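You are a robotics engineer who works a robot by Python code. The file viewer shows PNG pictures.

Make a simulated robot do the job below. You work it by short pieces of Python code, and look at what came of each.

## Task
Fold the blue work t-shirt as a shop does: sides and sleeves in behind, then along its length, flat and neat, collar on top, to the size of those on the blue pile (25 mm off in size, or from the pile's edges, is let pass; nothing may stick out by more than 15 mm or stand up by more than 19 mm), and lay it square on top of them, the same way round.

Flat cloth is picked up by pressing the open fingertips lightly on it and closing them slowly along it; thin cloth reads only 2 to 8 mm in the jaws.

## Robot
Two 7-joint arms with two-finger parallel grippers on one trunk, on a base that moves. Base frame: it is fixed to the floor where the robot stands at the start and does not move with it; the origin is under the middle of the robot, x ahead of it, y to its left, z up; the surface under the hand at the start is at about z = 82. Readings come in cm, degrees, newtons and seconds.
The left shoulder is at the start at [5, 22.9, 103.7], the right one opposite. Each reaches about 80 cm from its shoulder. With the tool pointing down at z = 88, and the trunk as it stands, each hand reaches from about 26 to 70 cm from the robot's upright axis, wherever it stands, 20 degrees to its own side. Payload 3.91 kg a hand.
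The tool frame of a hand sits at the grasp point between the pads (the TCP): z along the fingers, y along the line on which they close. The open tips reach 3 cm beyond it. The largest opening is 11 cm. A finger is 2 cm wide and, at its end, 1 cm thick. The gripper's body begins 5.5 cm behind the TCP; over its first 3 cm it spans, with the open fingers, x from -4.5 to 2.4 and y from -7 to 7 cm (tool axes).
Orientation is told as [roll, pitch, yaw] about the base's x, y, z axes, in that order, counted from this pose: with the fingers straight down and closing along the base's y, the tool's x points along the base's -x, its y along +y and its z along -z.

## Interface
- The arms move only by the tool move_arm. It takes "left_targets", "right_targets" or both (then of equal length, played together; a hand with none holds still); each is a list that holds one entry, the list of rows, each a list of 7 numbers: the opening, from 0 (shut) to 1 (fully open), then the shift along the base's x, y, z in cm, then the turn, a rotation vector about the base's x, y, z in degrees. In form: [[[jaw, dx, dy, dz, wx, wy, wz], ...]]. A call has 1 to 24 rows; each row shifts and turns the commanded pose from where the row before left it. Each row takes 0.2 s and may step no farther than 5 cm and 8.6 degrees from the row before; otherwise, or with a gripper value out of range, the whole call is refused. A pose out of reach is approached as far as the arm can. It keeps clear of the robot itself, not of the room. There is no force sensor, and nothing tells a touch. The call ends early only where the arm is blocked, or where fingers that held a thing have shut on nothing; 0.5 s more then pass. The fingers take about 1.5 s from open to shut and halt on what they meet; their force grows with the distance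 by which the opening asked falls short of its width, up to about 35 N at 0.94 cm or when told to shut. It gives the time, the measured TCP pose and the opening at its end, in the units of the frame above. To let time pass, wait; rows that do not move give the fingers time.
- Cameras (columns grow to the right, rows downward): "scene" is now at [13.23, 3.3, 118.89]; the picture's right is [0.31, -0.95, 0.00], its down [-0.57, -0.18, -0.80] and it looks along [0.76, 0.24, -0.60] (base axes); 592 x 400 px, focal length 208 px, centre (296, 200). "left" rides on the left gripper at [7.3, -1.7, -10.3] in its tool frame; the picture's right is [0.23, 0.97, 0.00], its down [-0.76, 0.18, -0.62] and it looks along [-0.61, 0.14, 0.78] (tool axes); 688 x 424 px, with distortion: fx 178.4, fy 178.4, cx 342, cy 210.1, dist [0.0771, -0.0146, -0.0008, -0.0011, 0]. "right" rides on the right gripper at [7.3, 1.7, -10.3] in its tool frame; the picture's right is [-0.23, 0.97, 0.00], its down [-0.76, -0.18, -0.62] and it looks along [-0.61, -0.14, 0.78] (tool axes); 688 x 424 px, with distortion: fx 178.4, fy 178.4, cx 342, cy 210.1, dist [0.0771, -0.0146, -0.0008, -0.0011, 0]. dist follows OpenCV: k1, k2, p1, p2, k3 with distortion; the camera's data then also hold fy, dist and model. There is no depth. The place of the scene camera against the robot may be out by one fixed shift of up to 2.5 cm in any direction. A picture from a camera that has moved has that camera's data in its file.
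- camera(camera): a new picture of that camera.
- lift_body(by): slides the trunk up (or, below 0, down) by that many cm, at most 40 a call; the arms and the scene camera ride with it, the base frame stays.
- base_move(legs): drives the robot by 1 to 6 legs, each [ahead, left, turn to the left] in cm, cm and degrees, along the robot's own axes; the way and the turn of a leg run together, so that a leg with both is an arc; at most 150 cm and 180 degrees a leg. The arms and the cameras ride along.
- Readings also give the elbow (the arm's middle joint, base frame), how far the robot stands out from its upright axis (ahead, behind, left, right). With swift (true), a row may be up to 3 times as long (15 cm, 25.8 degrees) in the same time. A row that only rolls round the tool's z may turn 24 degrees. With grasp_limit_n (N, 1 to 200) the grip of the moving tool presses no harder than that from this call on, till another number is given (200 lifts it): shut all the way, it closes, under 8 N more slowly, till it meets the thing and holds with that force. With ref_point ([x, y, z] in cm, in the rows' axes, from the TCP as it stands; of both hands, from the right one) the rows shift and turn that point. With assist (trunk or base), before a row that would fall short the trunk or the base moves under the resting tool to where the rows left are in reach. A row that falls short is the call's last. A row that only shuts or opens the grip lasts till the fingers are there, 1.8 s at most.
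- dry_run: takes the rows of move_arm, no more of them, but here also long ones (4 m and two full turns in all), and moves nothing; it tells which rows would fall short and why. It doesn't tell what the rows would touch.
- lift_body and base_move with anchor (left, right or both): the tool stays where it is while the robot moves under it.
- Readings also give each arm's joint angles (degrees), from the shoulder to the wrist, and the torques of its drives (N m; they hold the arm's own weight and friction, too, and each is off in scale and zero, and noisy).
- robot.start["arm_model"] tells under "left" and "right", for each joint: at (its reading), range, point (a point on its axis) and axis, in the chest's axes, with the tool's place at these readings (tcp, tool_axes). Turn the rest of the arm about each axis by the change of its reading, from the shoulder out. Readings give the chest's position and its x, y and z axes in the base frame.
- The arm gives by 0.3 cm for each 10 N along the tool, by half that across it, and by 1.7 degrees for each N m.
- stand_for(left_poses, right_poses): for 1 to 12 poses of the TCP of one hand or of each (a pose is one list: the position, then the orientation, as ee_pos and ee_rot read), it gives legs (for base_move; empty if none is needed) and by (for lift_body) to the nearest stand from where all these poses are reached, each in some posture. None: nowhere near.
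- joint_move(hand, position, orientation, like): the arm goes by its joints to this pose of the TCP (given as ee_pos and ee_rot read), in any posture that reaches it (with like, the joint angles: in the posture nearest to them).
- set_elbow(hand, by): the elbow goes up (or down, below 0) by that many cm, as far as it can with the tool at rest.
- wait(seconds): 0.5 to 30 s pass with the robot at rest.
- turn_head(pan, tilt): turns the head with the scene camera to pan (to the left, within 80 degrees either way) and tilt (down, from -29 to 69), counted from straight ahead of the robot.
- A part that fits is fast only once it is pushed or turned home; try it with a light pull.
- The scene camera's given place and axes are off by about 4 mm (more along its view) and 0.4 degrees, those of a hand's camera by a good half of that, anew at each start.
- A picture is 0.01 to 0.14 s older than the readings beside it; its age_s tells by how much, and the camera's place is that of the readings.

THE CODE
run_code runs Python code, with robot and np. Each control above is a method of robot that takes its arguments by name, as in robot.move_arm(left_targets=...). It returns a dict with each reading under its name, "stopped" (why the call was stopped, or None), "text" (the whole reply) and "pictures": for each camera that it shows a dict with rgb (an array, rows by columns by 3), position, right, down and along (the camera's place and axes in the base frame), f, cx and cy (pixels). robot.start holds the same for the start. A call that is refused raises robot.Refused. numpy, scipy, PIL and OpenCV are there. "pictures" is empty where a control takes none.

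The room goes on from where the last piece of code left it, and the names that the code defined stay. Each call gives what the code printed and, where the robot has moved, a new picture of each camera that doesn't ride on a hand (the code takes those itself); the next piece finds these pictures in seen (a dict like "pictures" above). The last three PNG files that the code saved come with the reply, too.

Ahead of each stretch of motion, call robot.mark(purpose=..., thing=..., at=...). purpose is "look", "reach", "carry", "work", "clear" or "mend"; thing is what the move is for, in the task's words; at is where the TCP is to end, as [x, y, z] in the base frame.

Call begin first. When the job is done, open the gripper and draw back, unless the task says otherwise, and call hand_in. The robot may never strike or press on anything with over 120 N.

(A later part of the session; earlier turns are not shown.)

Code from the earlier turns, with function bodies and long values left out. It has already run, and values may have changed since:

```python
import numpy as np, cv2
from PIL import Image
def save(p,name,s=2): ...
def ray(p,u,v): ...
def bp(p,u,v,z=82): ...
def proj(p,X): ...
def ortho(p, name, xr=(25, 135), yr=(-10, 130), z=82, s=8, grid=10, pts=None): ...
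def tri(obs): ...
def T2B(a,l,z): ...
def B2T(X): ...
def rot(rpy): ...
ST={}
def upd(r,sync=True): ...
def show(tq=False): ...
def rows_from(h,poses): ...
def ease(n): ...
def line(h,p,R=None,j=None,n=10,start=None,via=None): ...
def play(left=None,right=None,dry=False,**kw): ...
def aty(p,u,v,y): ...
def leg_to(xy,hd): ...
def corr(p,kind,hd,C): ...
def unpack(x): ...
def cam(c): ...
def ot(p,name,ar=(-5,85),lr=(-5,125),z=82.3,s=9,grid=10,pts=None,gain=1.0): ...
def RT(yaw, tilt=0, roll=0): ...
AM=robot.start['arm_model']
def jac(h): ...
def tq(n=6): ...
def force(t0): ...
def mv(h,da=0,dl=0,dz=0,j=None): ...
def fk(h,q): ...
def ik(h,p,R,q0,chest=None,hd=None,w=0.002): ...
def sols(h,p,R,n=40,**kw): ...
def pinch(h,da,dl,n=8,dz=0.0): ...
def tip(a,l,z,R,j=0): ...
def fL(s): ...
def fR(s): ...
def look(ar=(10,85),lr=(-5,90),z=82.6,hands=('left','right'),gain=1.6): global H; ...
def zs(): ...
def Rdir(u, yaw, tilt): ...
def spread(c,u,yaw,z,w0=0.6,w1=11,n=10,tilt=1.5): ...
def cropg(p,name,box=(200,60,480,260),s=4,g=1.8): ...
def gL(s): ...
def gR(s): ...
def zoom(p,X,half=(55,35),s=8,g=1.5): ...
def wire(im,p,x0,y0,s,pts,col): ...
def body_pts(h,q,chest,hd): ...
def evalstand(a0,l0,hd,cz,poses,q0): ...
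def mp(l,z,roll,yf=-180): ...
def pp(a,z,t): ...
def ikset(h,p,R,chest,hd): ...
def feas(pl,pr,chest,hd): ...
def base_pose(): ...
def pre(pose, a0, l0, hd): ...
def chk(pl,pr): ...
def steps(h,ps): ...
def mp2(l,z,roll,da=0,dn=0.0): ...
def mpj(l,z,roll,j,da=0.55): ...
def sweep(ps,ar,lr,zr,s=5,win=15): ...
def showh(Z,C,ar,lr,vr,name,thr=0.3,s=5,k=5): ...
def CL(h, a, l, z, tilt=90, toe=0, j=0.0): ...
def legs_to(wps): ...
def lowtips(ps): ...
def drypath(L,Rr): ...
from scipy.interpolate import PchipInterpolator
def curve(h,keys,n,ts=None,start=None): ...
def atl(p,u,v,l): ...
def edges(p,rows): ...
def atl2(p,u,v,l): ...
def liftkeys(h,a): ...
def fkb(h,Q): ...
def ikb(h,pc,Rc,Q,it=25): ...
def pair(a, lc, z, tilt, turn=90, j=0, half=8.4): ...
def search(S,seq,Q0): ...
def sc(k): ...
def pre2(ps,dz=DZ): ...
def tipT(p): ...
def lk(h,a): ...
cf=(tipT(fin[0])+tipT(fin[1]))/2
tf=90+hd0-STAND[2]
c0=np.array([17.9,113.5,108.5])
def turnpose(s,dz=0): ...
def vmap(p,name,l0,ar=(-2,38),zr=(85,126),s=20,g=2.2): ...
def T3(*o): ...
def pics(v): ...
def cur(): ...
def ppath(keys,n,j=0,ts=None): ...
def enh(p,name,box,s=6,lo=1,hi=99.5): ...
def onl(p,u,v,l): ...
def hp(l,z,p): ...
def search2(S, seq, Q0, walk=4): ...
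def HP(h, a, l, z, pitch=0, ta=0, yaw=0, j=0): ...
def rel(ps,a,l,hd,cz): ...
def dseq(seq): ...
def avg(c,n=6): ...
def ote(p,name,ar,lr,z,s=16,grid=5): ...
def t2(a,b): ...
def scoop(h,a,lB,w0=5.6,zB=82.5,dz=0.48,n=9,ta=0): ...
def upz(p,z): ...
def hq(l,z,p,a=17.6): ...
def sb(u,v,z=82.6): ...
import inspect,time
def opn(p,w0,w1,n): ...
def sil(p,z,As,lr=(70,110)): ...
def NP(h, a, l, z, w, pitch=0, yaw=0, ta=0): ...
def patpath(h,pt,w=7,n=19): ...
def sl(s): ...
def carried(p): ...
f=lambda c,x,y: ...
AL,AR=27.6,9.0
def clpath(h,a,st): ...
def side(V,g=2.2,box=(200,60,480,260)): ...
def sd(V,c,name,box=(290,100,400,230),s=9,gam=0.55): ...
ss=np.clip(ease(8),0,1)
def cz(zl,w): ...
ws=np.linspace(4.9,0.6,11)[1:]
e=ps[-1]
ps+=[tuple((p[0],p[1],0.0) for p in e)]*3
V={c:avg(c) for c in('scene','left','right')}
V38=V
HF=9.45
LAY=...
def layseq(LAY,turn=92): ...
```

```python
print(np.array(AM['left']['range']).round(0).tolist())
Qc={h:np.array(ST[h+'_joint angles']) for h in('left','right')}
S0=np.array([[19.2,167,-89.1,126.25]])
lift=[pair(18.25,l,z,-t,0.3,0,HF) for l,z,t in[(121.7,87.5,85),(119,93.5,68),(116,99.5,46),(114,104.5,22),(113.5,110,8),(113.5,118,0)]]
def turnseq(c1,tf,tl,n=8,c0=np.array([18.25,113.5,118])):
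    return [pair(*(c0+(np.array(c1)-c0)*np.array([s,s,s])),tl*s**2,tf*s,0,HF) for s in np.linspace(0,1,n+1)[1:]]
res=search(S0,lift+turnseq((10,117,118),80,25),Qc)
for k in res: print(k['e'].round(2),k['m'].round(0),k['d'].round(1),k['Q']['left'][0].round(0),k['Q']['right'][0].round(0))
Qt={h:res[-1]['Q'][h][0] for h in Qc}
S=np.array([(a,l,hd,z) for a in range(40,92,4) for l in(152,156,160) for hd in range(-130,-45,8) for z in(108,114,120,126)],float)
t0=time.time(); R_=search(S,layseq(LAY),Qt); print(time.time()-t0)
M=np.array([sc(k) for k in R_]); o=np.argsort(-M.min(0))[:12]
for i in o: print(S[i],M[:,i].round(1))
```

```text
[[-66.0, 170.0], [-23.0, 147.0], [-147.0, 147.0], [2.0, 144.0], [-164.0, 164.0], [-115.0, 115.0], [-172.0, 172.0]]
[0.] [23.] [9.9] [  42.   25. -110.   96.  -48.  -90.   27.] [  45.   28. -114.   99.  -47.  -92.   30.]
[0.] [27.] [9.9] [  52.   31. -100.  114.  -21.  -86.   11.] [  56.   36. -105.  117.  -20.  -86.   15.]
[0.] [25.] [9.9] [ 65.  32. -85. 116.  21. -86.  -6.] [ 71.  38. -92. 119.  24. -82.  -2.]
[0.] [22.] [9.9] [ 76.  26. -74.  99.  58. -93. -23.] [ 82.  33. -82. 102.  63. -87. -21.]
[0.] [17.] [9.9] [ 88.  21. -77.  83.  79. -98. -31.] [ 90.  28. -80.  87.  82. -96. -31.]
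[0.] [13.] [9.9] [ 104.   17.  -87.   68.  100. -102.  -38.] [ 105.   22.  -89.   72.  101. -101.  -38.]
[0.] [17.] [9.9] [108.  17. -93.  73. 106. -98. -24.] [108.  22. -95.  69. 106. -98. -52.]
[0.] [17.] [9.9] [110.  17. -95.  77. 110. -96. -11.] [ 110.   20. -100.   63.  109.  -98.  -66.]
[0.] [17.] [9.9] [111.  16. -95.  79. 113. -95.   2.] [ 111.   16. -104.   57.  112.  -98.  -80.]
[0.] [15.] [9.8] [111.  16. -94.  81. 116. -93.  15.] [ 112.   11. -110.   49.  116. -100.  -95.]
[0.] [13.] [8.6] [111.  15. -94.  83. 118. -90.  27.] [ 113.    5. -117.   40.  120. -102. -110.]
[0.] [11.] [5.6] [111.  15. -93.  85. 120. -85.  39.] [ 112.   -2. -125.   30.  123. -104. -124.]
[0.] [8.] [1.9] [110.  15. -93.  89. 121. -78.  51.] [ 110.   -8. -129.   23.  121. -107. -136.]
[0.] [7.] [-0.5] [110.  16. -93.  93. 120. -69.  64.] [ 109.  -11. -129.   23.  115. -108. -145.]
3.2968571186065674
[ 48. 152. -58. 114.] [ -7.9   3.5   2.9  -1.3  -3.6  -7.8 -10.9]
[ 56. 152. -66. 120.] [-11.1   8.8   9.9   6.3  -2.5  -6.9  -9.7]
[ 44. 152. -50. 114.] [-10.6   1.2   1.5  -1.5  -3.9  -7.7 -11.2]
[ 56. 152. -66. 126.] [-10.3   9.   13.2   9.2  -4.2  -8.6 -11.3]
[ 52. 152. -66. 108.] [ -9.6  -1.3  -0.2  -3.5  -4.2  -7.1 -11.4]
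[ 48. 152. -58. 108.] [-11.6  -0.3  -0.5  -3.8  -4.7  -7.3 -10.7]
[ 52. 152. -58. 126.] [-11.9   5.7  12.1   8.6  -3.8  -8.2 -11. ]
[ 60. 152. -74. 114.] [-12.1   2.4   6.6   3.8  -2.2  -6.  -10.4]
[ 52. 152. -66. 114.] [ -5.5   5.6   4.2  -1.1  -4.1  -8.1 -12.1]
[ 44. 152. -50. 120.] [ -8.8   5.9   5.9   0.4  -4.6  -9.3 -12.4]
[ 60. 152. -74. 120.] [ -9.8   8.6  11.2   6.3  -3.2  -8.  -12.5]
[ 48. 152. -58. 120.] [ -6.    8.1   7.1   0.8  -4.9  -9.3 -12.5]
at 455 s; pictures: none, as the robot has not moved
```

```python
p=V38['scene']; q=dict(p); cropg(p,'s.png',box=(0,100,300,340),s=4,g=1.7)
ot(p,'m.png',ar=(-40,200),lr=(-20,220),z=0,s=4,grid=20,gain=1.4)
def LY(tl): return [(a,l,z,t) for (a,l,z,_),t in zip(LAY,tl)]
S=np.array([(a,l,hd,z) for a in range(52,104,4) for l in(152,157) for hd in range(-130,-45,7) for z in(106,112,118,125)],float)
for tl in([50,52,54,55,55,55,50],[62,62,60,58,56,55,50],[72,70,68,66,64,62,55],[45,45,45,45,45,45,40]):
    R_=search(S,layseq(LY(tl))[:1]*2+layseq(LY(tl)),Qt)[2:]
    M=np.array([sc(k) for k in R_]); o=np.argsort(-M[:6].min(0))[:4]; print(tl)
    for i in o: print('  ',S[i],M[:,i].round(1))
```

```text
[50, 52, 54, 55, 55, 55, 50]
   [ 64. 152. -74. 112.] [-2.6 -1.9  2.3  1.6 -2.7 -3.1 -7.2]
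   [ 60. 152. -67. 112.] [-3.5  0.   0.4  0.1 -0.7 -2.6 -5.5]
   [ 56. 152. -60. 118.] [-3.5  0.1  1.8  1.7 -0.5 -4.2 -6.6]
   [ 60. 152. -67. 118.] [-2.1  2.4  3.5  3.  -0.8 -4.2 -6.5]
[62, 62, 60, 58, 56, 55, 50]
   [ 64. 152. -74. 106.] [-0.6 -0.7 -0.7 -1.  -1.7 -2.3 -6.4]
   [ 60. 152. -67. 112.] [-1.6 -0.8 -0.4 -0.5 -1.  -2.8 -5.6]
   [ 76. 152. -88. 118.] [-2.6 -1.9  1.9  3.1 -0.3 -3.1 -8.6]
   [ 72. 152. -81. 118.] [-3.3  0.2  5.   6.4  3.3 -2.5 -7.2]
[72, 70, 68, 66, 64, 62, 55]
   [ 72. 152. -81. 106.] [-1.3 -0.3 -0.4 -0.7 -1.1 -1.4 -7.7]
   [ 68. 152. -74. 112.] [-0.8 -0.4 -0.4 -0.5 -0.9 -1.9 -4.8]
   [ 68. 152. -74. 106.] [-2.1 -1.7 -0.8 -1.  -1.7 -2.2 -4.4]
   [ 64. 152. -67. 118.] [-2.8 -1.1 -0.4 -0.5 -0.1 -3.1 -5. ]
[45, 45, 45, 45, 45, 45, 40]
   [ 56. 152. -67. 106.] [-1.3 -0.7 -0.3 -0.2 -1.4 -2.9 -6.1]
   [ 52. 152. -60. 112.] [-0.5 -0.2  1.6  2.4 -0.2 -3.2 -6.3]
   [ 60. 152. -74. 106.] [-0.4 -0.3 -3.  -0.6 -0.5 -3.2 -7.9]
   [ 52. 152. -60. 106.] [-3.3 -1.5 -0.7 -0.7 -2.4 -2.9 -6.3]
at 455 s; pictures: s.png, m.png
```

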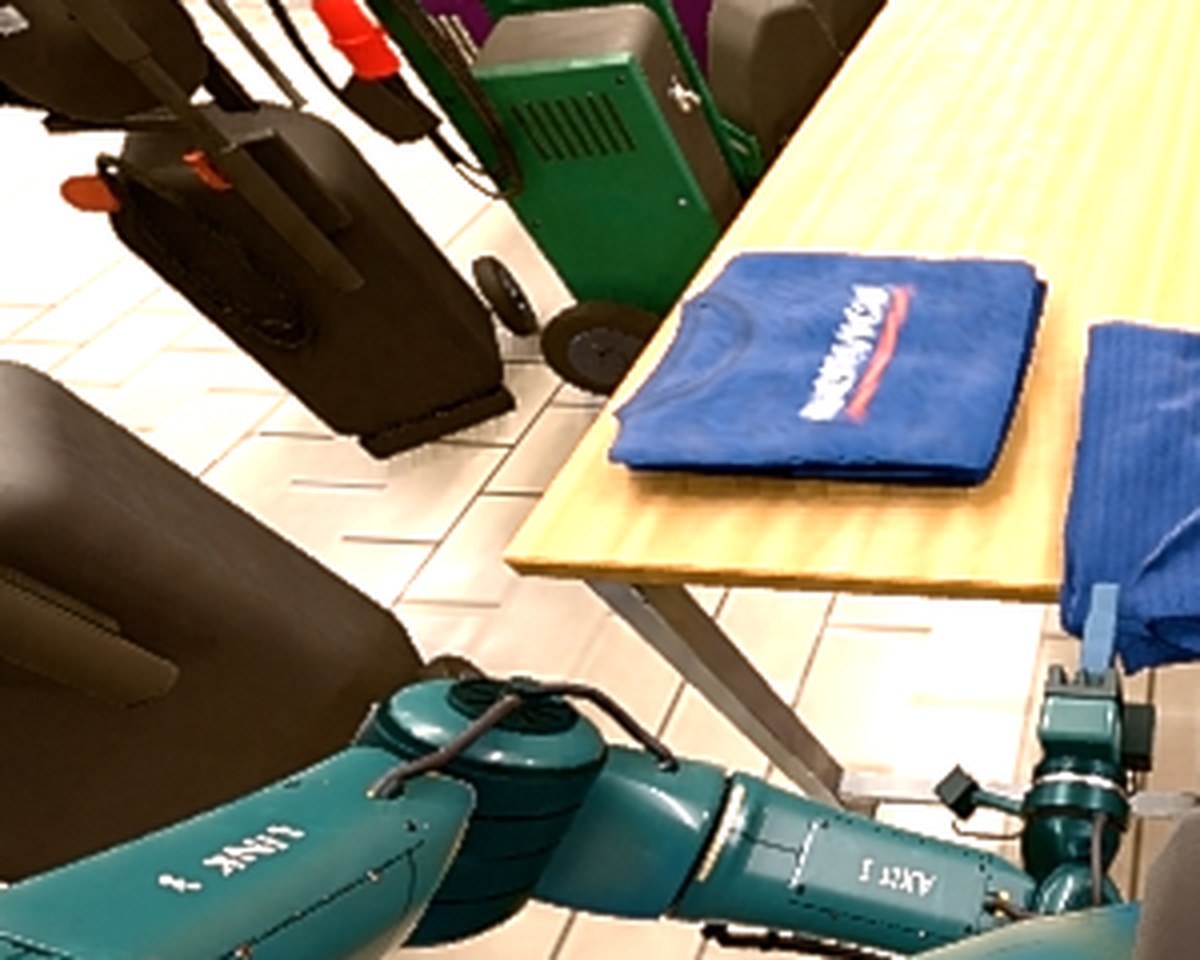

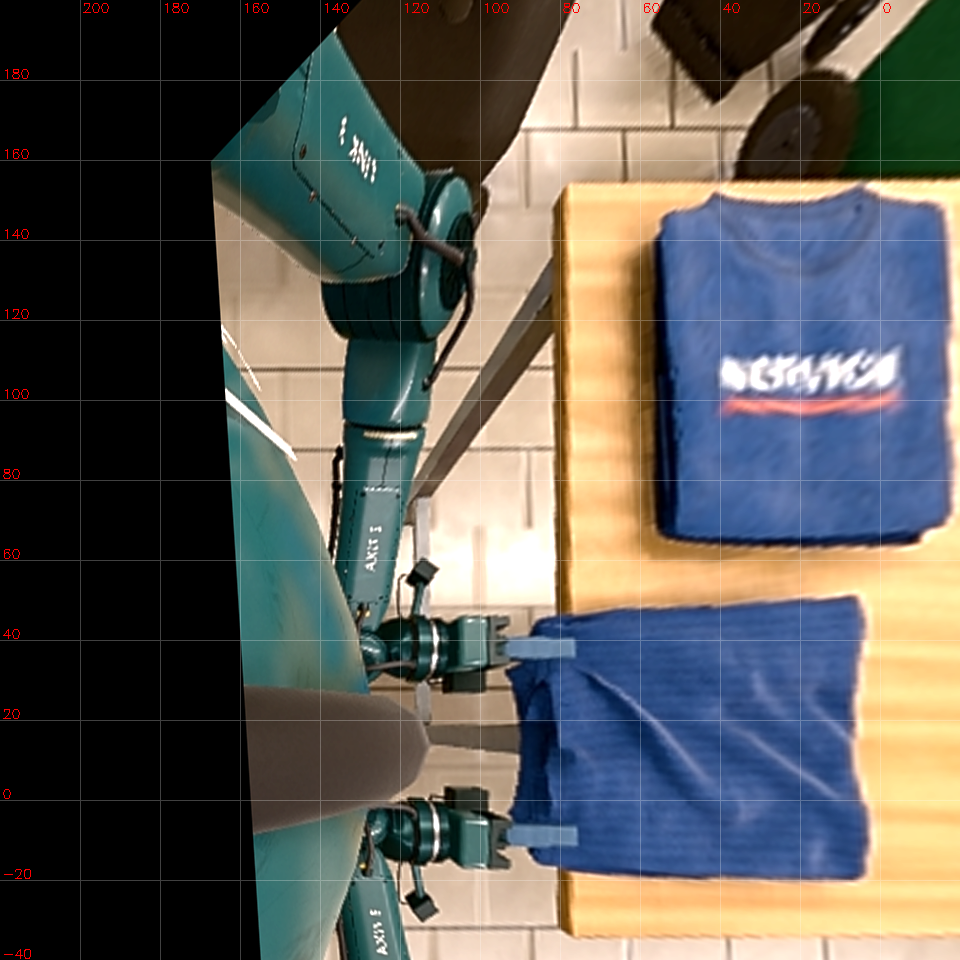

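```python
S=np.array([(a,l,hd,z) for a in range(44,108,4) for l in(152,157) for hd in range(-130,-45,7) for z in(106,112,118,125)],float)
for tl in([40,42,45,48,52,55,50],[55,55,55,55,58,60,55]):
    R_=search(S,layseq(LY(tl))[:1]*2+layseq(LY(tl)),Qt)[2:]
    M=np.array([sc(k) for k in R_]); print(tl)
    for rng in((0,3),(0,4),(2,6),(2,7),(3,7),(5,7)):
        o=np.argsort(-M[rng[0]:rng[1]].min(0))[:2]
        for i in o: print('  ',rng,S[i],M[:,i].round(1))
```

```text
[40, 42, 45, 48, 52, 55, 50]
   (0, 3) [ 56. 152. -74. 125.] [  8.5  11.1  10.   -2.   -7.2 -12.7 -16.7]
   (0, 3) [ 52. 152. -67. 125.] [  8.3   9.7   8.9  -1.8  -6.7 -11.  -14. ]
   (0, 4) [ 60. 152. -74. 125.] [  2.1  11.5  12.    5.6  -4.2  -8.8 -12.4]
   (0, 4) [ 60. 152. -74. 118.] [  1.    5.5   8.4   5.8  -2.8  -7.3 -11.3]
   (2, 6) [ 68. 152. -67. 118.] [-22.7  -9.1   6.6  10.6   9.5   7.2  -1.5]
   (2, 6) [ 72. 152. -74. 118.] [-23.7  -8.8   8.   12.   10.7   5.9  -1.6]
   (2, 7) [ 80. 152. -81. 118.] [-29.7 -17.6   1.3  11.2  12.3   9.4   4. ]
   (2, 7) [ 80. 152. -81. 112.] [-31.8 -19.9   1.    8.7  10.8   9.3   4.6]
   (3, 7) [ 76. 152. -74. 118.] [-30.6 -17.    0.3  12.7  12.1  10.7   8. ]
   (3, 7) [ 72. 152. -67. 118.] [-29.2 -16.6  -0.8  11.1  10.9   9.4   7.9]
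   (5, 7) [ 84. 152. -74. 125.] [-42.6 -31.2 -17.3  -2.1   8.   14.8  14.6]
   (5, 7) [ 76. 152. -67. 125.] [-34.9 -23.4  -9.3   5.1  13.6  15.   14.1]
[55, 55, 55, 55, 58, 60, 55]
   (0, 3) [ 60. 152. -74. 125.] [  5.6   5.8   5.8  -1.1  -5.6 -10.  -13.7]
   (0, 3) [ 64. 152. -81. 125.] [  3.6   5.8   6.   -1.6  -7.1 -12.8 -17.1]
   (0, 4) [ 68. 152. -81. 125.] [  3.2   6.5   8.8   4.1  -3.4  -7.5 -11.2]
   (0, 4) [ 64. 152. -74. 125.] [  2.2   6.6   7.6   7.4  -3.4  -7.4 -10.5]
   (2, 6) [ 80. 152. -81. 118.] [-24.8 -10.1   6.2  11.   10.2   5.8  -0.9]
   (2, 6) [ 76. 152. -74. 118.] [-23.7 -10.1   5.2   9.1   8.5   7.6  -0.3]
   (2, 7) [ 72. 152. -67. 118.] [-22.9 -10.4   4.    7.5   7.2   6.1   3.1]
   (2, 7) [ 76. 152. -74. 112.] [-24.8 -10.8   4.1   6.6   6.1   4.8   2.5]
   (3, 7) [ 80. 152. -74. 118.] [-30.8 -18.4  -3.2   9.5   9.8   9.2   8.2]
   (3, 7) [ 76. 152. -67. 125.] [-29.4 -18.1  -4.3   7.9  12.   12.1   9.8]
   (5, 7) [ 84. 152. -74. 125.] [-37.2 -26.  -12.7   1.4   9.9  14.   13.1]
   (5, 7) [ 92. 152. -81. 118.] [-41.6 -34.2 -20.8  -6.6   4.8  12.7  12.8]
at 455 s; pictures: none, as the robot has not moved
```

```python
LAY=[(37.5,100.8,118.5,38),(37.8,100.8,113.5,40),(44,101.1,110,43),(51,101.3,103.5,46),(55,101.5,99.5,48),(58,101.6,96.3,50),(62,101.8,91.5,53),(66.1,101.9,87.2,56),(72.5,102.1,89.5,52)]
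S=np.array([(a,152,hd,z) for a in range(50,90,2) for hd in range(-90,-58,4) for z in(118,120,122,124,126)],float)
R_=search(S,layseq(LAY)[:1]*2+layseq(LAY),Qt)[2:]; M=np.array([sc(k) for k in R_])
best=[]
for sw in(3,4,5):
    mA=M[:sw+1].min(0); mB=M[sw:].min(0)
    for z in(118,120,122,124,126):
        idx=np.where(S[:,3]==z)[0]; i=idx[mA[idx].argmax()]; j=idx[mB[idx].argmax()]
        print(sw,z,S[i][[0,2]],mA[i].round(1),S[j][[0,2]],mB[j].round(1))
```

```text
3 118 [ 50. -62.] 0.7 [ 78. -78.] 1.7
3 120 [ 50. -66.] 2.9 [ 76. -74.] -0.2
3 122 [ 50. -66.] 4.8 [ 74. -70.] -0.4
3 124 [ 50. -66.] 6.2 [ 74. -70.] -1.0
3 126 [ 50. -66.] 7.6 [ 74. -70.] -1.6
4 118 [ 50. -62.] 0.7 [ 74. -70.] 7.1
4 120 [ 52. -66.] 2.6 [ 80. -78.] 6.9
4 122 [ 52. -66.] 4.4 [ 72. -66.] 5.7
4 124 [ 52. -66.] 5.4 [ 76. -70.] 4.5
4 126 [ 52. -66.] 5.6 [ 72. -62.] 1.8
5 118 [ 54. -66.] -0.1 [ 82. -78.] 9.7
5 120 [ 56. -70.] -0.5 [ 82. -78.] 9.7
5 122 [ 52. -62.] -0.2 [ 76. -70.] 10.6
5 124 [ 60. -74.] -0.3 [ 74. -66.] 9.2
5 126 [ 58. -70.] -0.7 [ 72. -62.] 7.5
at 455 s; pictures: none, as the robot has not moved
```

```python
SA=(54,152,-69); SB=(75.5,152.3,-70)
CP=[pre(p,*SA) for p in pair(37.5,100.8,118.5,36,92,0,HF)]
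tl_,tr_=tipT(CP[0]),tipT(CP[1]); cc=(tl_+tr_)/2; tfn=np.degrees(np.arctan2(*(tl_-tr_)[[1,0]])); print(cc,tfn)
K1=[(18.25,121.7,87.5,-85,.3,HF),(18.25,119,93.5,-68,.3,HF),(18.25,116,99.5,-46,.3,HF),(18.25,114,105,-24,.3,HF),(18.25,113.5,112,-6,.3,HF),(18.25,113.7,115.5,0,.3,HF)]
L,Rr=ppath(K1,24,ts=[0,.17,.36,.55,.73,.91,1])
print(steps('left',L),steps('right',Rr)); print(drypath(L,Rr))
def tk(s,c0=np.array([18.25,113.7,115.5])):
    c=c0+(cc-c0)*np.array([s**1.3,s**0.8,1-(1-s)**3]); return (*c,36*s**2,.3+(tfn-.3)*(1-(1-s)**1.15),HF)
T2=[pair(*tk(s)[:5],0,HF) for s in np.clip(ease(24),0,1)]
print(dseq([(a,b) for a,b in list(zip(L,Rr))[2::3]]+T2[1::2]))
res=search(S0,lift+T2[1::2],Qc)
for k in res[6:]: print(k['e'].round(2),k['m'].round(0),k['d'].round(1),k['Q']['left'][0].round(0),k['Q']['right'][0].round(0))
```

```text
[-14.01 124.61 118.5 ] 71.9
(np.float64(2.18), np.float64(6.4)) (np.float64(2.18), np.float64(6.4))
every row is in reach
every row is in reach
[0.] [18.] [9.9] [105.  19. -92.  75. 103. -97. -29.] [106.  25. -93.  76. 103. -97. -42.]
[0.] [19.] [9.9] [107.  18. -93.  79. 106. -96. -20.] [108.  26. -96.  76. 105. -96. -49.]
[0.] [19.] [9.9] [109.  16. -93.  81. 109. -95.  -9.] [110.  28. -98.  76. 108. -96. -58.]
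[0.] [18.] [9.9] [109.  13. -92.  82. 112. -95.   2.] [ 112.   29. -102.   74.  110.  -97.  -69.]
[0.] [17.] [9.9] [110.   9. -92.  81. 115. -93.  14.] [ 116.   29. -108.   72.  113.  -98.  -81.]
[0.] [16.] [9.9] [110.   4. -91.  79. 118. -91.  24.] [ 119.   28. -115.   70.  117.  -99.  -93.]
[0.] [16.] [9.] [110.  -1. -90.  76. 120. -87.  34.] [ 122.   27. -123.   68.  119.  -99. -105.]
[0.] [15.] [7.7] [109.  -5. -89.  73. 121. -82.  43.] [ 125.   26. -129.   67.  119. -100. -115.]
[0.] [13.] [6.2] [108. -10. -88.  71. 122. -77.  50.] [ 125.   27. -131.   68.  115. -102. -122.]
[0.] [10.] [4.9] [108. -13. -88.  69. 122. -70.  55.] [ 125.   28. -132.   70.  110. -104. -128.]
[0.] [7.] [3.9] [107. -16. -89.  67. 122. -65.  60.] [ 125.   29. -132.   72.  105. -105. -131.]
[0.] [4.] [3.2] [106. -19. -89.  66. 122. -60.  62.] [ 125.   31. -133.   74.  101. -106. -133.]
at 455 s; pictures: scene
```

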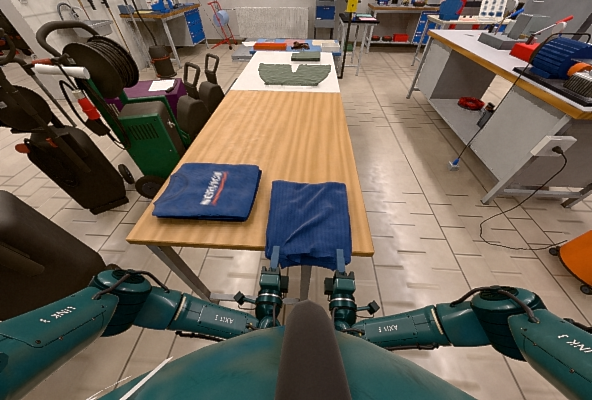

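```python
robot.mark(purpose='carry',thing='blue work t-shirt to the blue pile',at=[float(x) for x in pair(66.1,101.9,87.2,56,92,0,HF)[0][0]])
r=play(L,Rr); show()
V={c:avg(c) for c in('scene','left','right')}; V39=V
cropg(V['scene'],'s.png',box=(200,40,420,290),s=4,g=1.7)
for c in('left','right'):
    q=dict(V[c]); q['rgb']=np.clip(q['rgb'][::-1,::-1]*1.6,0,255); save(q,c[0]+'.png')
```

```text
left T [ 27.68 113.93 118.72] cmd [ 27.7  113.75 118.5 ] rot [-0.8, 0.7, -175.4] w 0.79 q [96.7, 16.9, -78.8, 70.6, 92.0, -105.5, -34.9] elb [84.1, 131.89, 130.22] 
right T [  8.87 113.83 118.67] cmd [  8.8  113.65 118.5 ] rot [0.8, 0.9, 2.8] w 0.77 q [97.7, 22.2, -80.7, 74.0, 93.7, -104.8, -35.8] elb [21.39, 128.29, 130.5] 
t 460.6 base [51.44, 164.66, -85.7] chest [51.63, 164.66, 126.27] out [59.0, 30.0, 37.0, 40.0] stopped None
at 461 s; pictures: scene, s.png, l.png, r.png
```

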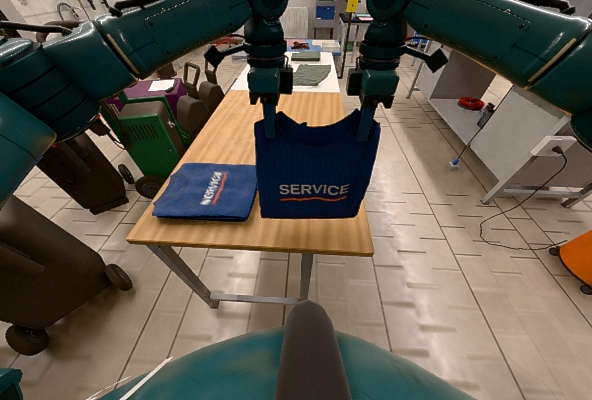

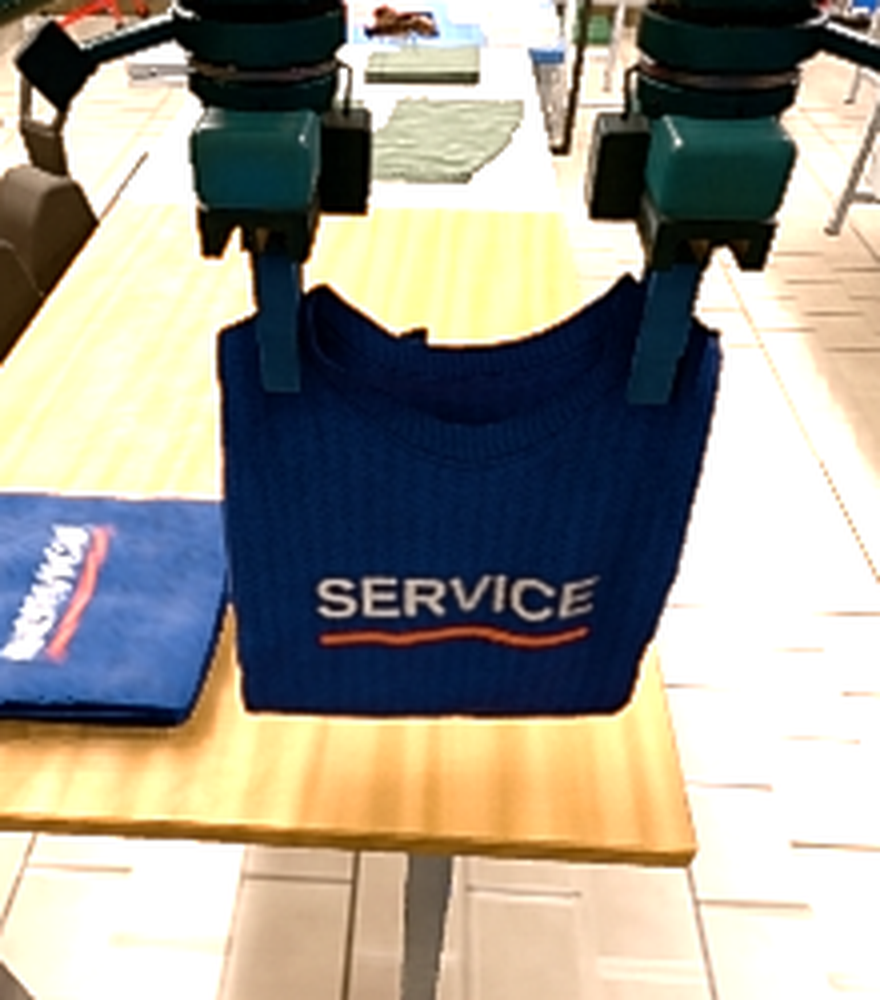

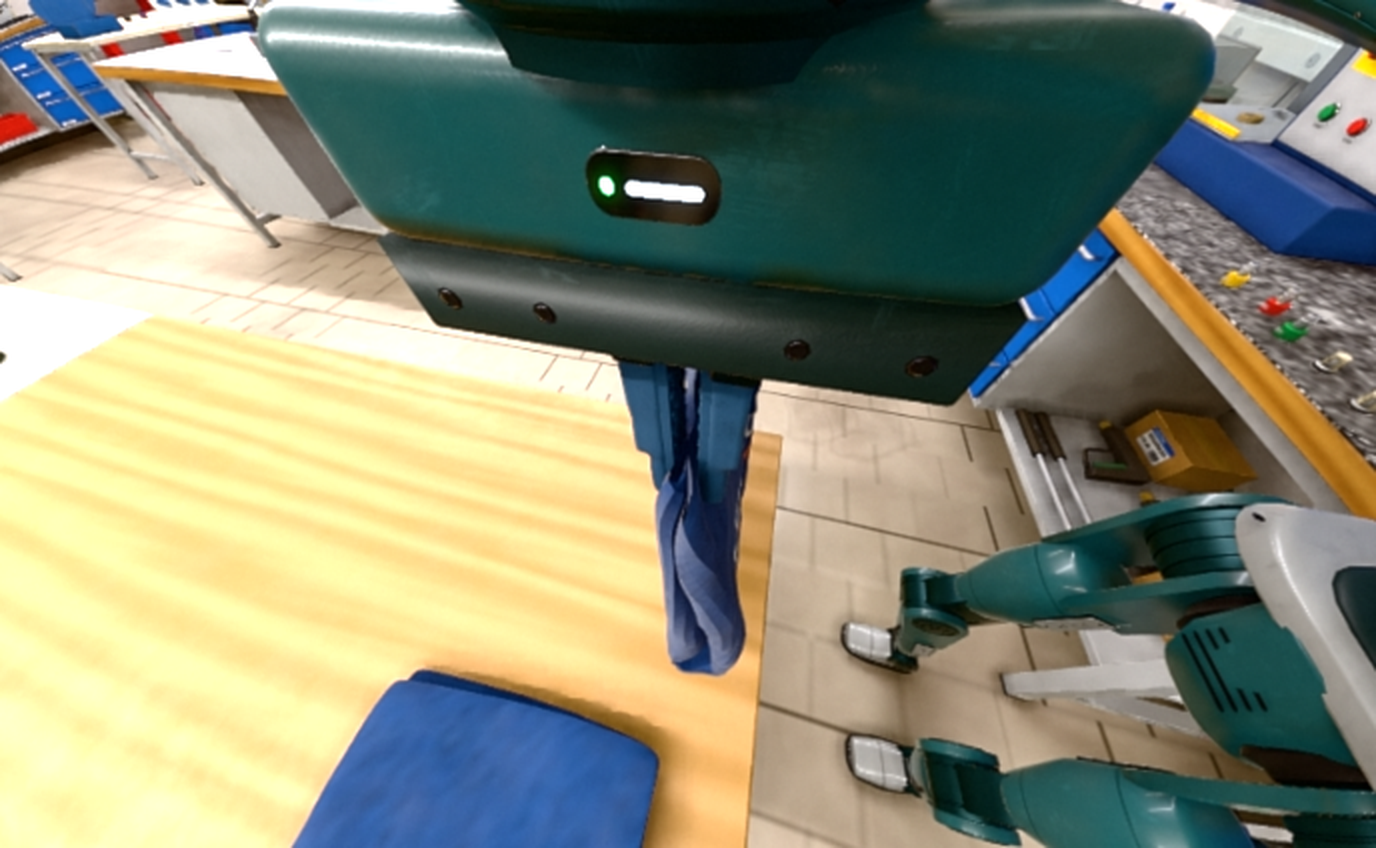

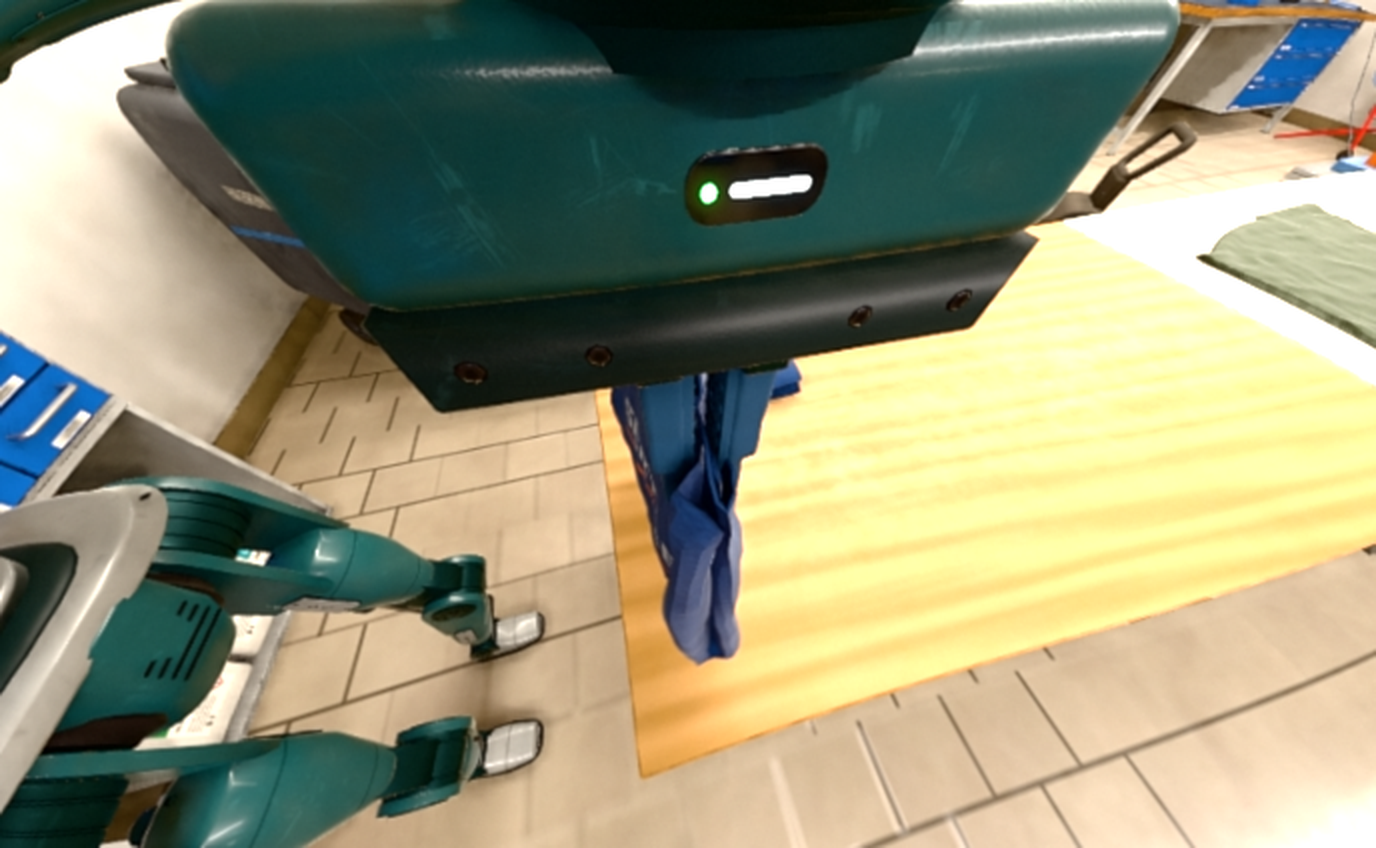

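```python
vmap(V['scene'],'m.png',115.6,ar=(0,37),zr=(82,126),s=20,g=2.2)
print(B2T(np.array(V['left']['position'])),B2T(np.array(V['right']['position'])))
for c,px in(('left',[(700,674),(678,668),(726,674)]),('right',[(700,662),(735,657)])):
    p=V[c]; o=B2T(np.array(p['position']))
    for x,y in px:
        print(c,[B2T(bp(p,688-x/2,424-y/2,z)).round(1).tolist() for z in(85,87)])
Lt=[p[0] for p in T2]; Rt=[p[1] for p in T2]; print(steps('left',Lt),steps('right',Rt))
def lp(keys,n):
    K=np.array(keys,float); d=np.r_[0,np.cumsum(np.linalg.norm(np.diff(K[:,:3],axis=0),axis=1))]; f=PchipInterpolator(d,K)
    return [pair(*f(s)[:4],92,0,HF) for s in np.linspace(0,d[-1],n)]
LAY[0]=(37.5,100.8,118.5,36)
sA=[rel(p,*SA,123) for p in lp(LAY[1:5],8)]; sB=[rel(p,*SB,123) for p in lp(LAY[4:],8)]
print(dseq(T2[3::4]+sA+sB))
```

```text
[ 35.09 115.64 128.89] [  1.85 116.23 129.16]
left [[32.0, 115.9, 85.0], [32.2, 115.9, 87.0]]
left [[32.1, 113.7, 85.0], [32.2, 113.8, 87.0]]
left [[31.4, 118.4, 85.0], [31.5, 118.3, 87.0]]
right [[5.4, 114.5, 85.0], [5.2, 114.6, 87.0]]
right [[4.9, 110.9, 85.0], [4.8, 111.2, 87.0]]
(np.float64(2.34), np.float64(4.31)) (np.float64(1.29), np.float64(4.31))
every row is in reach
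at 462 s; pictures: scene, m.png
```

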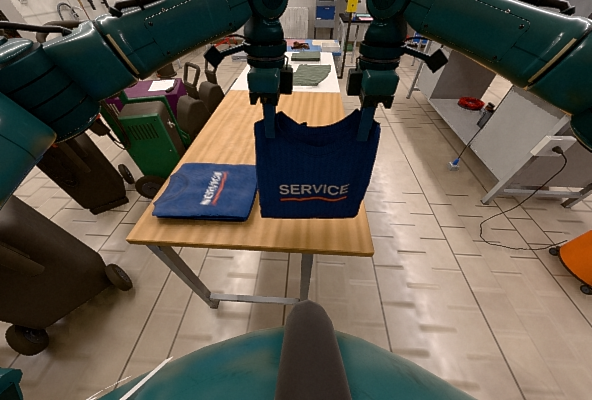

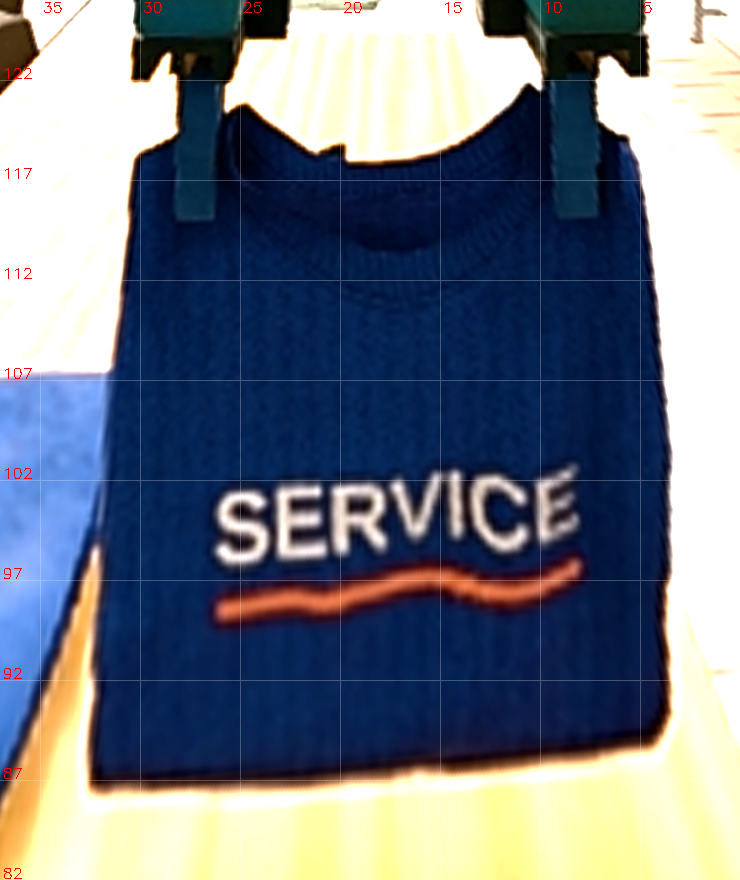

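```python
r=play(Lt,Rt); show()
if not r['stopped']:
    lg=legs_to([(38,160,-78),SA]); print(np.round(lg,1))
    r=robot.base_move(legs=lg); upd(r); print(r['stopped']); show(); print(cur().round(1))
V={c:avg(c) for c in('scene','left','right')}; V40=V
for c in('left','right'):
    q=dict(V[c]); q['rgb']=np.clip(q['rgb'][::-1,::-1]*1.5,0,255); save(q,c[0]+'.png')
```

```text
left T [ -9.36 133.23 121.08] cmd [ -9.4  133.05 120.93] rot [-36.7, 1.3, -104.4] w 0.77 q [98.6, -19.1, -79.7, 65.7, 110.0, -66.7, 66.0] elb [64.87, 132.28, 130.91] 
right T [-15.25 115.25 121.  ] cmd [-15.27 115.08 120.93] rot [36.8, 1.0, 74.8] w 0.76 q [120.4, 33.7, -123.1, 74.9, 93.8, -111.2, -131.5] elb [15.1, 133.4, 138.78] 
t 466.9 base [51.44, 164.66, -85.7] chest [51.62, 164.66, 126.23] out [63.0, 30.0, 30.0, 46.0] stopped None
[[ 9.1 18.  11.1]
 [12.2 13.1  9. ]]
None
left T [ 38.94 109.85 121.04] cmd [ 38.94 109.85 121.04] rot [-36.8, 1.2, -84.4] w 0.77 q [98.6, -19.1, -79.7, 65.7, 110.0, -66.7, 65.8] elb [110.99, 125.3, 130.79] 
right T [ 39.63  91.   120.99] cmd [ 39.63  91.   120.99] rot [36.7, 1.0, 94.9] w 0.76 q [120.5, 33.7, -123.1, 75.0, 93.9, -111.2, -131.3] elb [63.81, 109.31, 138.8] 
t 470.9 base [87.5, 151.57, -65.9] chest [87.41, 151.18, 126.23] out [63.0, 30.0, 30.0, 46.0] stopped None
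[ 37.5 100.4 118.6  36.8  92.1   9.5]
at 471 s; pictures: scene, l.png, r.png
```

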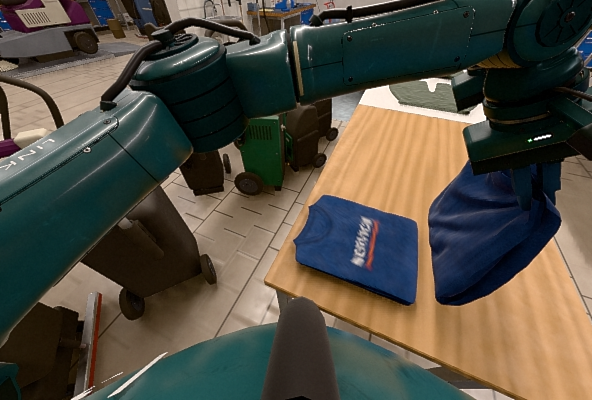

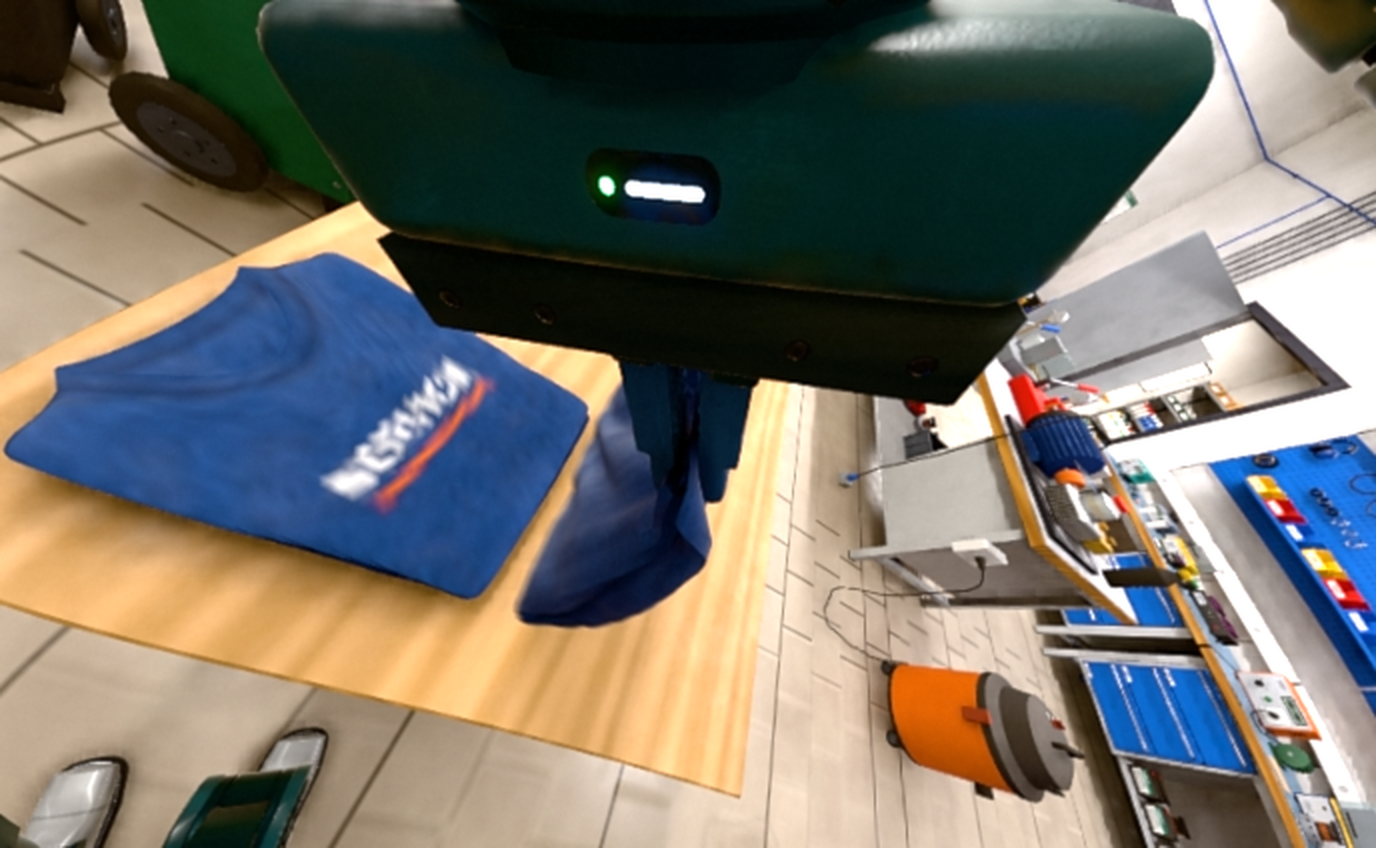

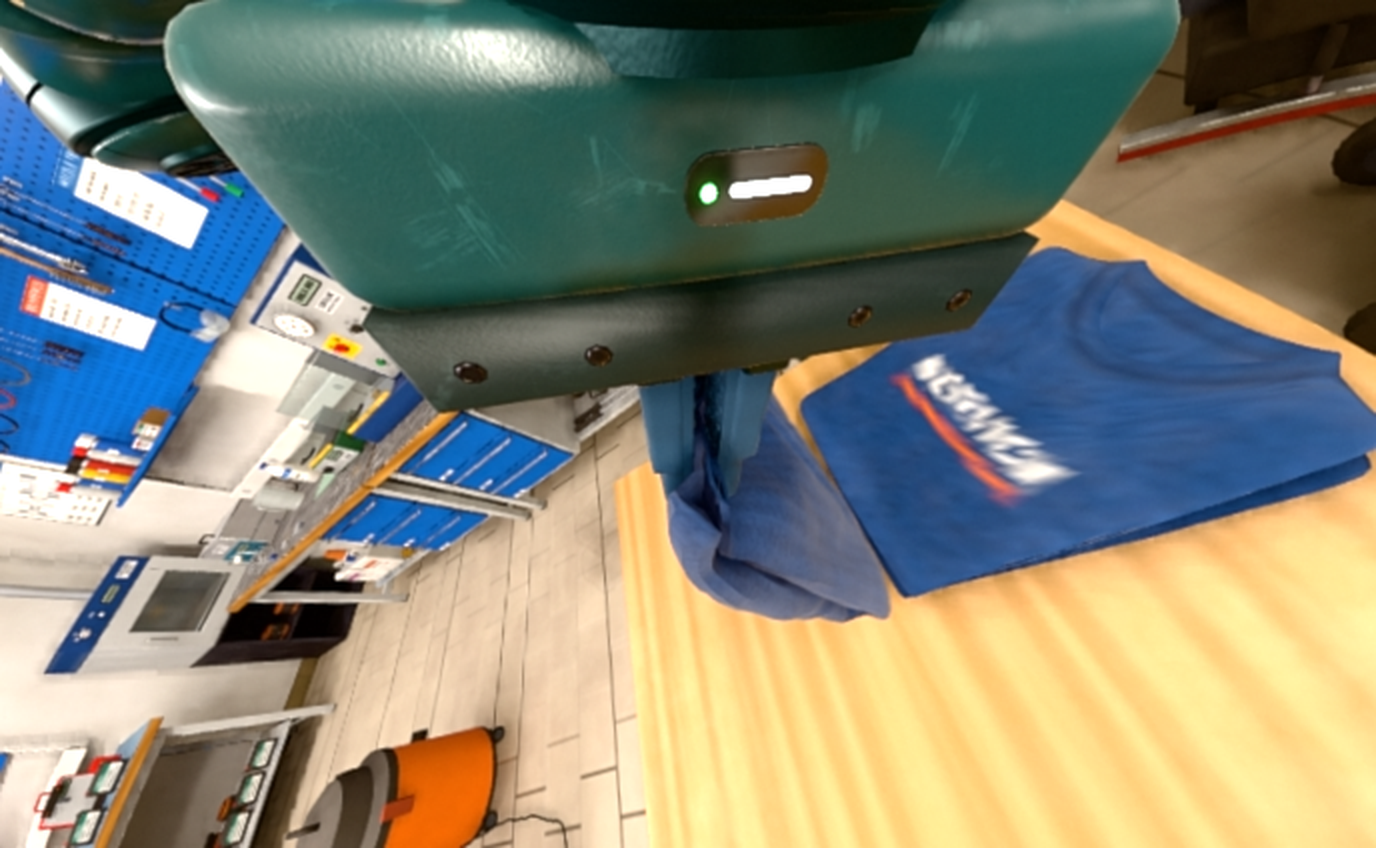

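```python
H=V40
for n_,l_,r_ in[('fold near',(476,598),(802,405)),('fold far',(587,410),(908,597)),('sh near',(7,450),(1050,248)),('neck near',(57,367),(1144,262)),('neck far',(240,267),(1340,352)),('print S',(378,508),(895,377)),('print E',(490,382),(1015,498))]:
    print(n_,T3(f('left',*l_),f('right',*r_)))
print('bottom near',T3(f('left',520,614),('scene',440,303))); print('bottom far',T3(f('right',888,612),('scene',431,208)))
a=ot(V['left'],None,(28,78),(82,122),84.9,s=16,grid=5,gain=1.3); b=ot(V['right'],None,(28,78),(82,122),84.9,s=16,grid=5,gain=1.3); c_=ot(V['scene'],None,(28,78),(82,122),84.9,s=16,grid=5,gain=1.3)
Image.fromarray(np.hstack([a,b,c_])).save('m.png')
for c in V: print(c,B2T(np.array(V[c]['position'])).round(1))
```

```text
fold near (array([ 39.06, 113.65,  84.7 ]), [0.4, 0.4])
fold far (array([39.27, 87.64, 83.93]), [0.07, 0.07])
sh near (array([ 69.27, 114.99,  85.62]), [0.46, 0.46])
neck near (array([ 73.02, 109.02,  84.12]), [0.45, 0.45])
neck far (array([73.78, 94.82, 84.27]), [0.6, 0.6])
print S (array([ 50.58, 109.86,  85.71]), [0.2, 0.2])
print E (array([51.44, 92.64, 85.52]), [0.66, 0.66])
bottom near (array([ 34.97, 114.08,  89.64]), [0.09, 0.09])
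bottom far (array([37.7 , 86.53, 91.06]), [0.26, 0.26])
scene [ 58.7 139.9 138.9]
left [ 43.4 117.4 130.3]
right [ 44.1  84.  131. ]
at 471 s; pictures: m.png
```

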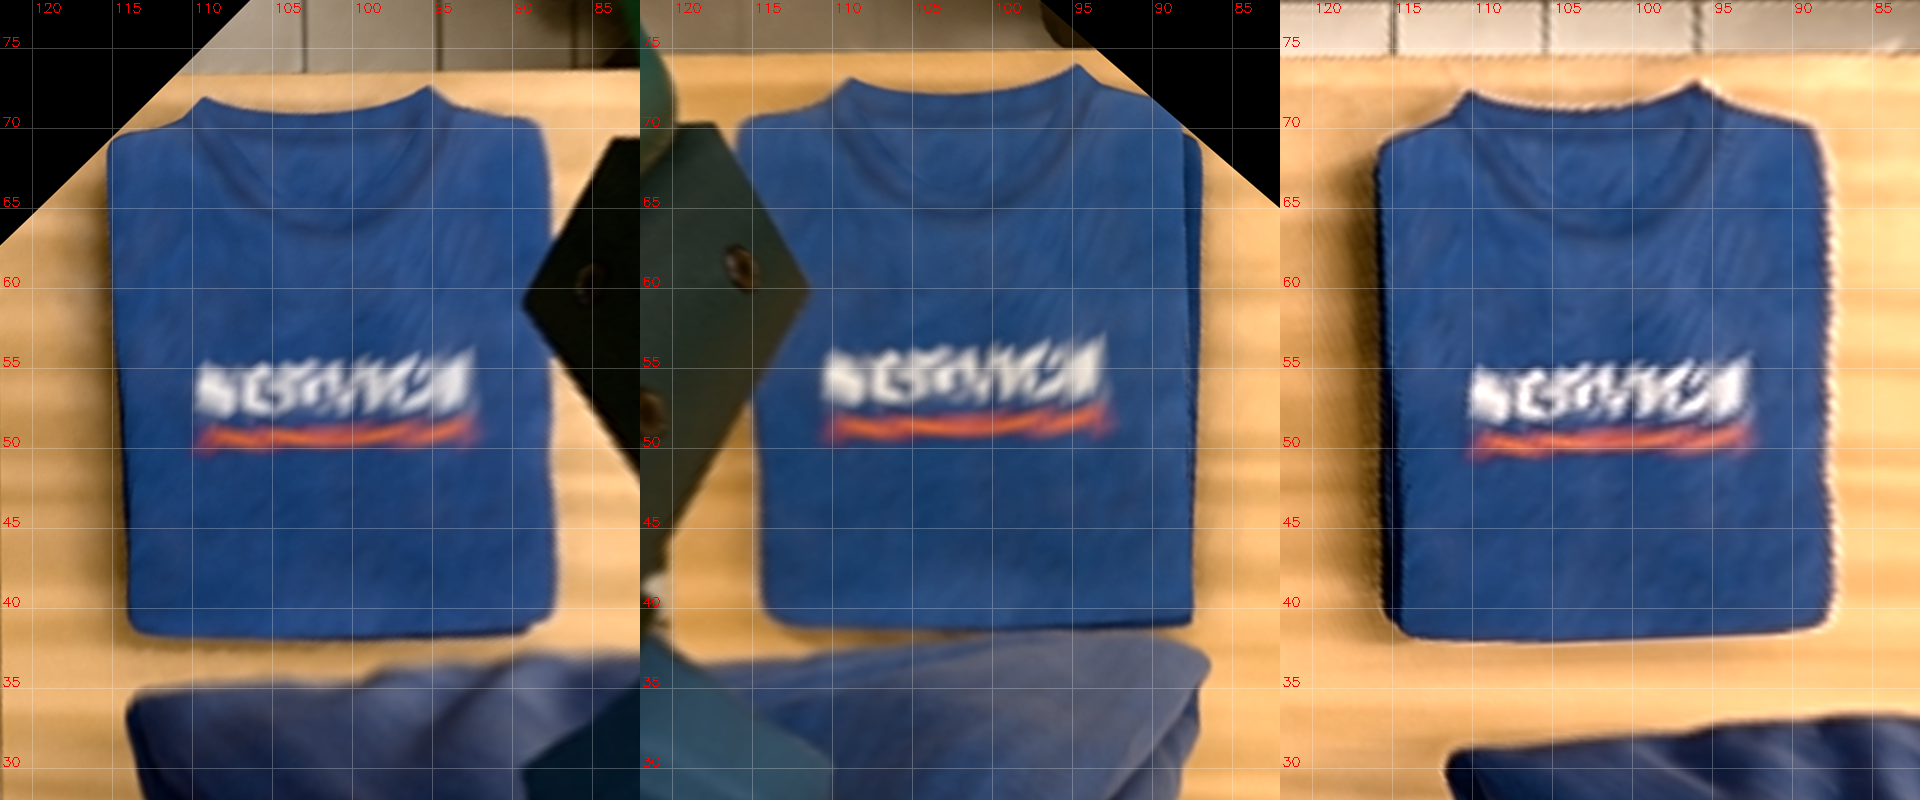

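```python
c=cur()
KA=[(c[0],c[1],c[2],c[3]),(37.8,100.6,115,38),(38.8,100.8,112.7,40),(41.7,100.9,111.4,42),(46,101.1,108.3,44),(51,101.3,103.7,46),(55,101.4,99.7,48)]
KB=[KA[-1],(58.5,101.55,96,50),(62.5,101.7,91.5,53),(65.2,101.8,88.5,55),(66.5,101.8,87.2,56),(69.5,101.9,87.6,55),(74,102.1,90,52)]
for z in(126.2,123):
    sA=[rel(p,*B2T(base_pose()[0])[:2],ST['robot x, y, heading'][2]-3.4,z) for p in lp(KA[1:],10)]; sB=[rel(p,*SB,z) for p in lp(KB,12)]
    print(z,dseq(sA+sB)[:600])
```

```text
126.2 right hand would fall short: row 19, 20, 21, 22 (row 19: the arm is stretched; short by 0.5 cm and 0.0 degrees; the last pose is in reach with the trunk moved by -5.0 cm; with assist the robot looks for a place from which the rows are in reach)
123 right hand would fall short: row 21, 22 (row 21: the arm is stretched; short by 0.7 cm and 0.0 degrees; the last pose is in reach with the trunk moved by -5.0 cm; with assist the robot looks for a place from which the rows are in reach)
at 473 s; pictures: scene
```

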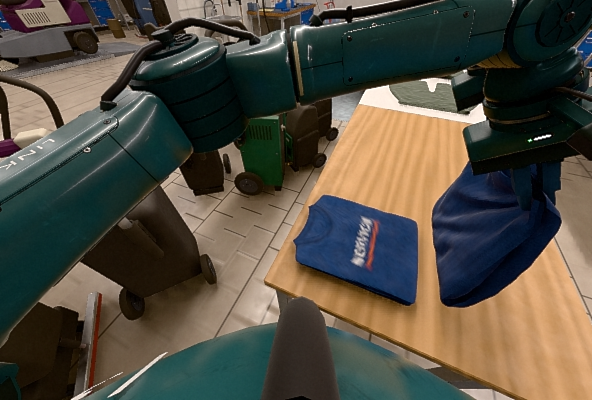

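```python
A0=(*B2T(base_pose()[0])[:2],ST['robot x, y, heading'][2]-3.4); print(np.round(A0,1))
for z,sb in((121,(75.5,152.3,-70)),(121,(78,152.3,-71)),(120,(77,152.3,-70)),(122,(78,152.3,-69))):
    sA=[rel(p,*A0,z) for p in lp(KA[2:],9)]; sB=[rel(p,*sb,z) for p in lp(KB,14)]
    print(z,sb,dseq(sA+sB)[:330])
```

```text
[ 54.3 151.8 -69.3]
121 (75.5, 152.3, -70) every row is in reach
121 (78, 152.3, -71) every row is in reach
120 (77, 152.3, -70) every row is in reach
122 (78, 152.3, -69) every row is in reach
at 473 s; pictures: scene
```

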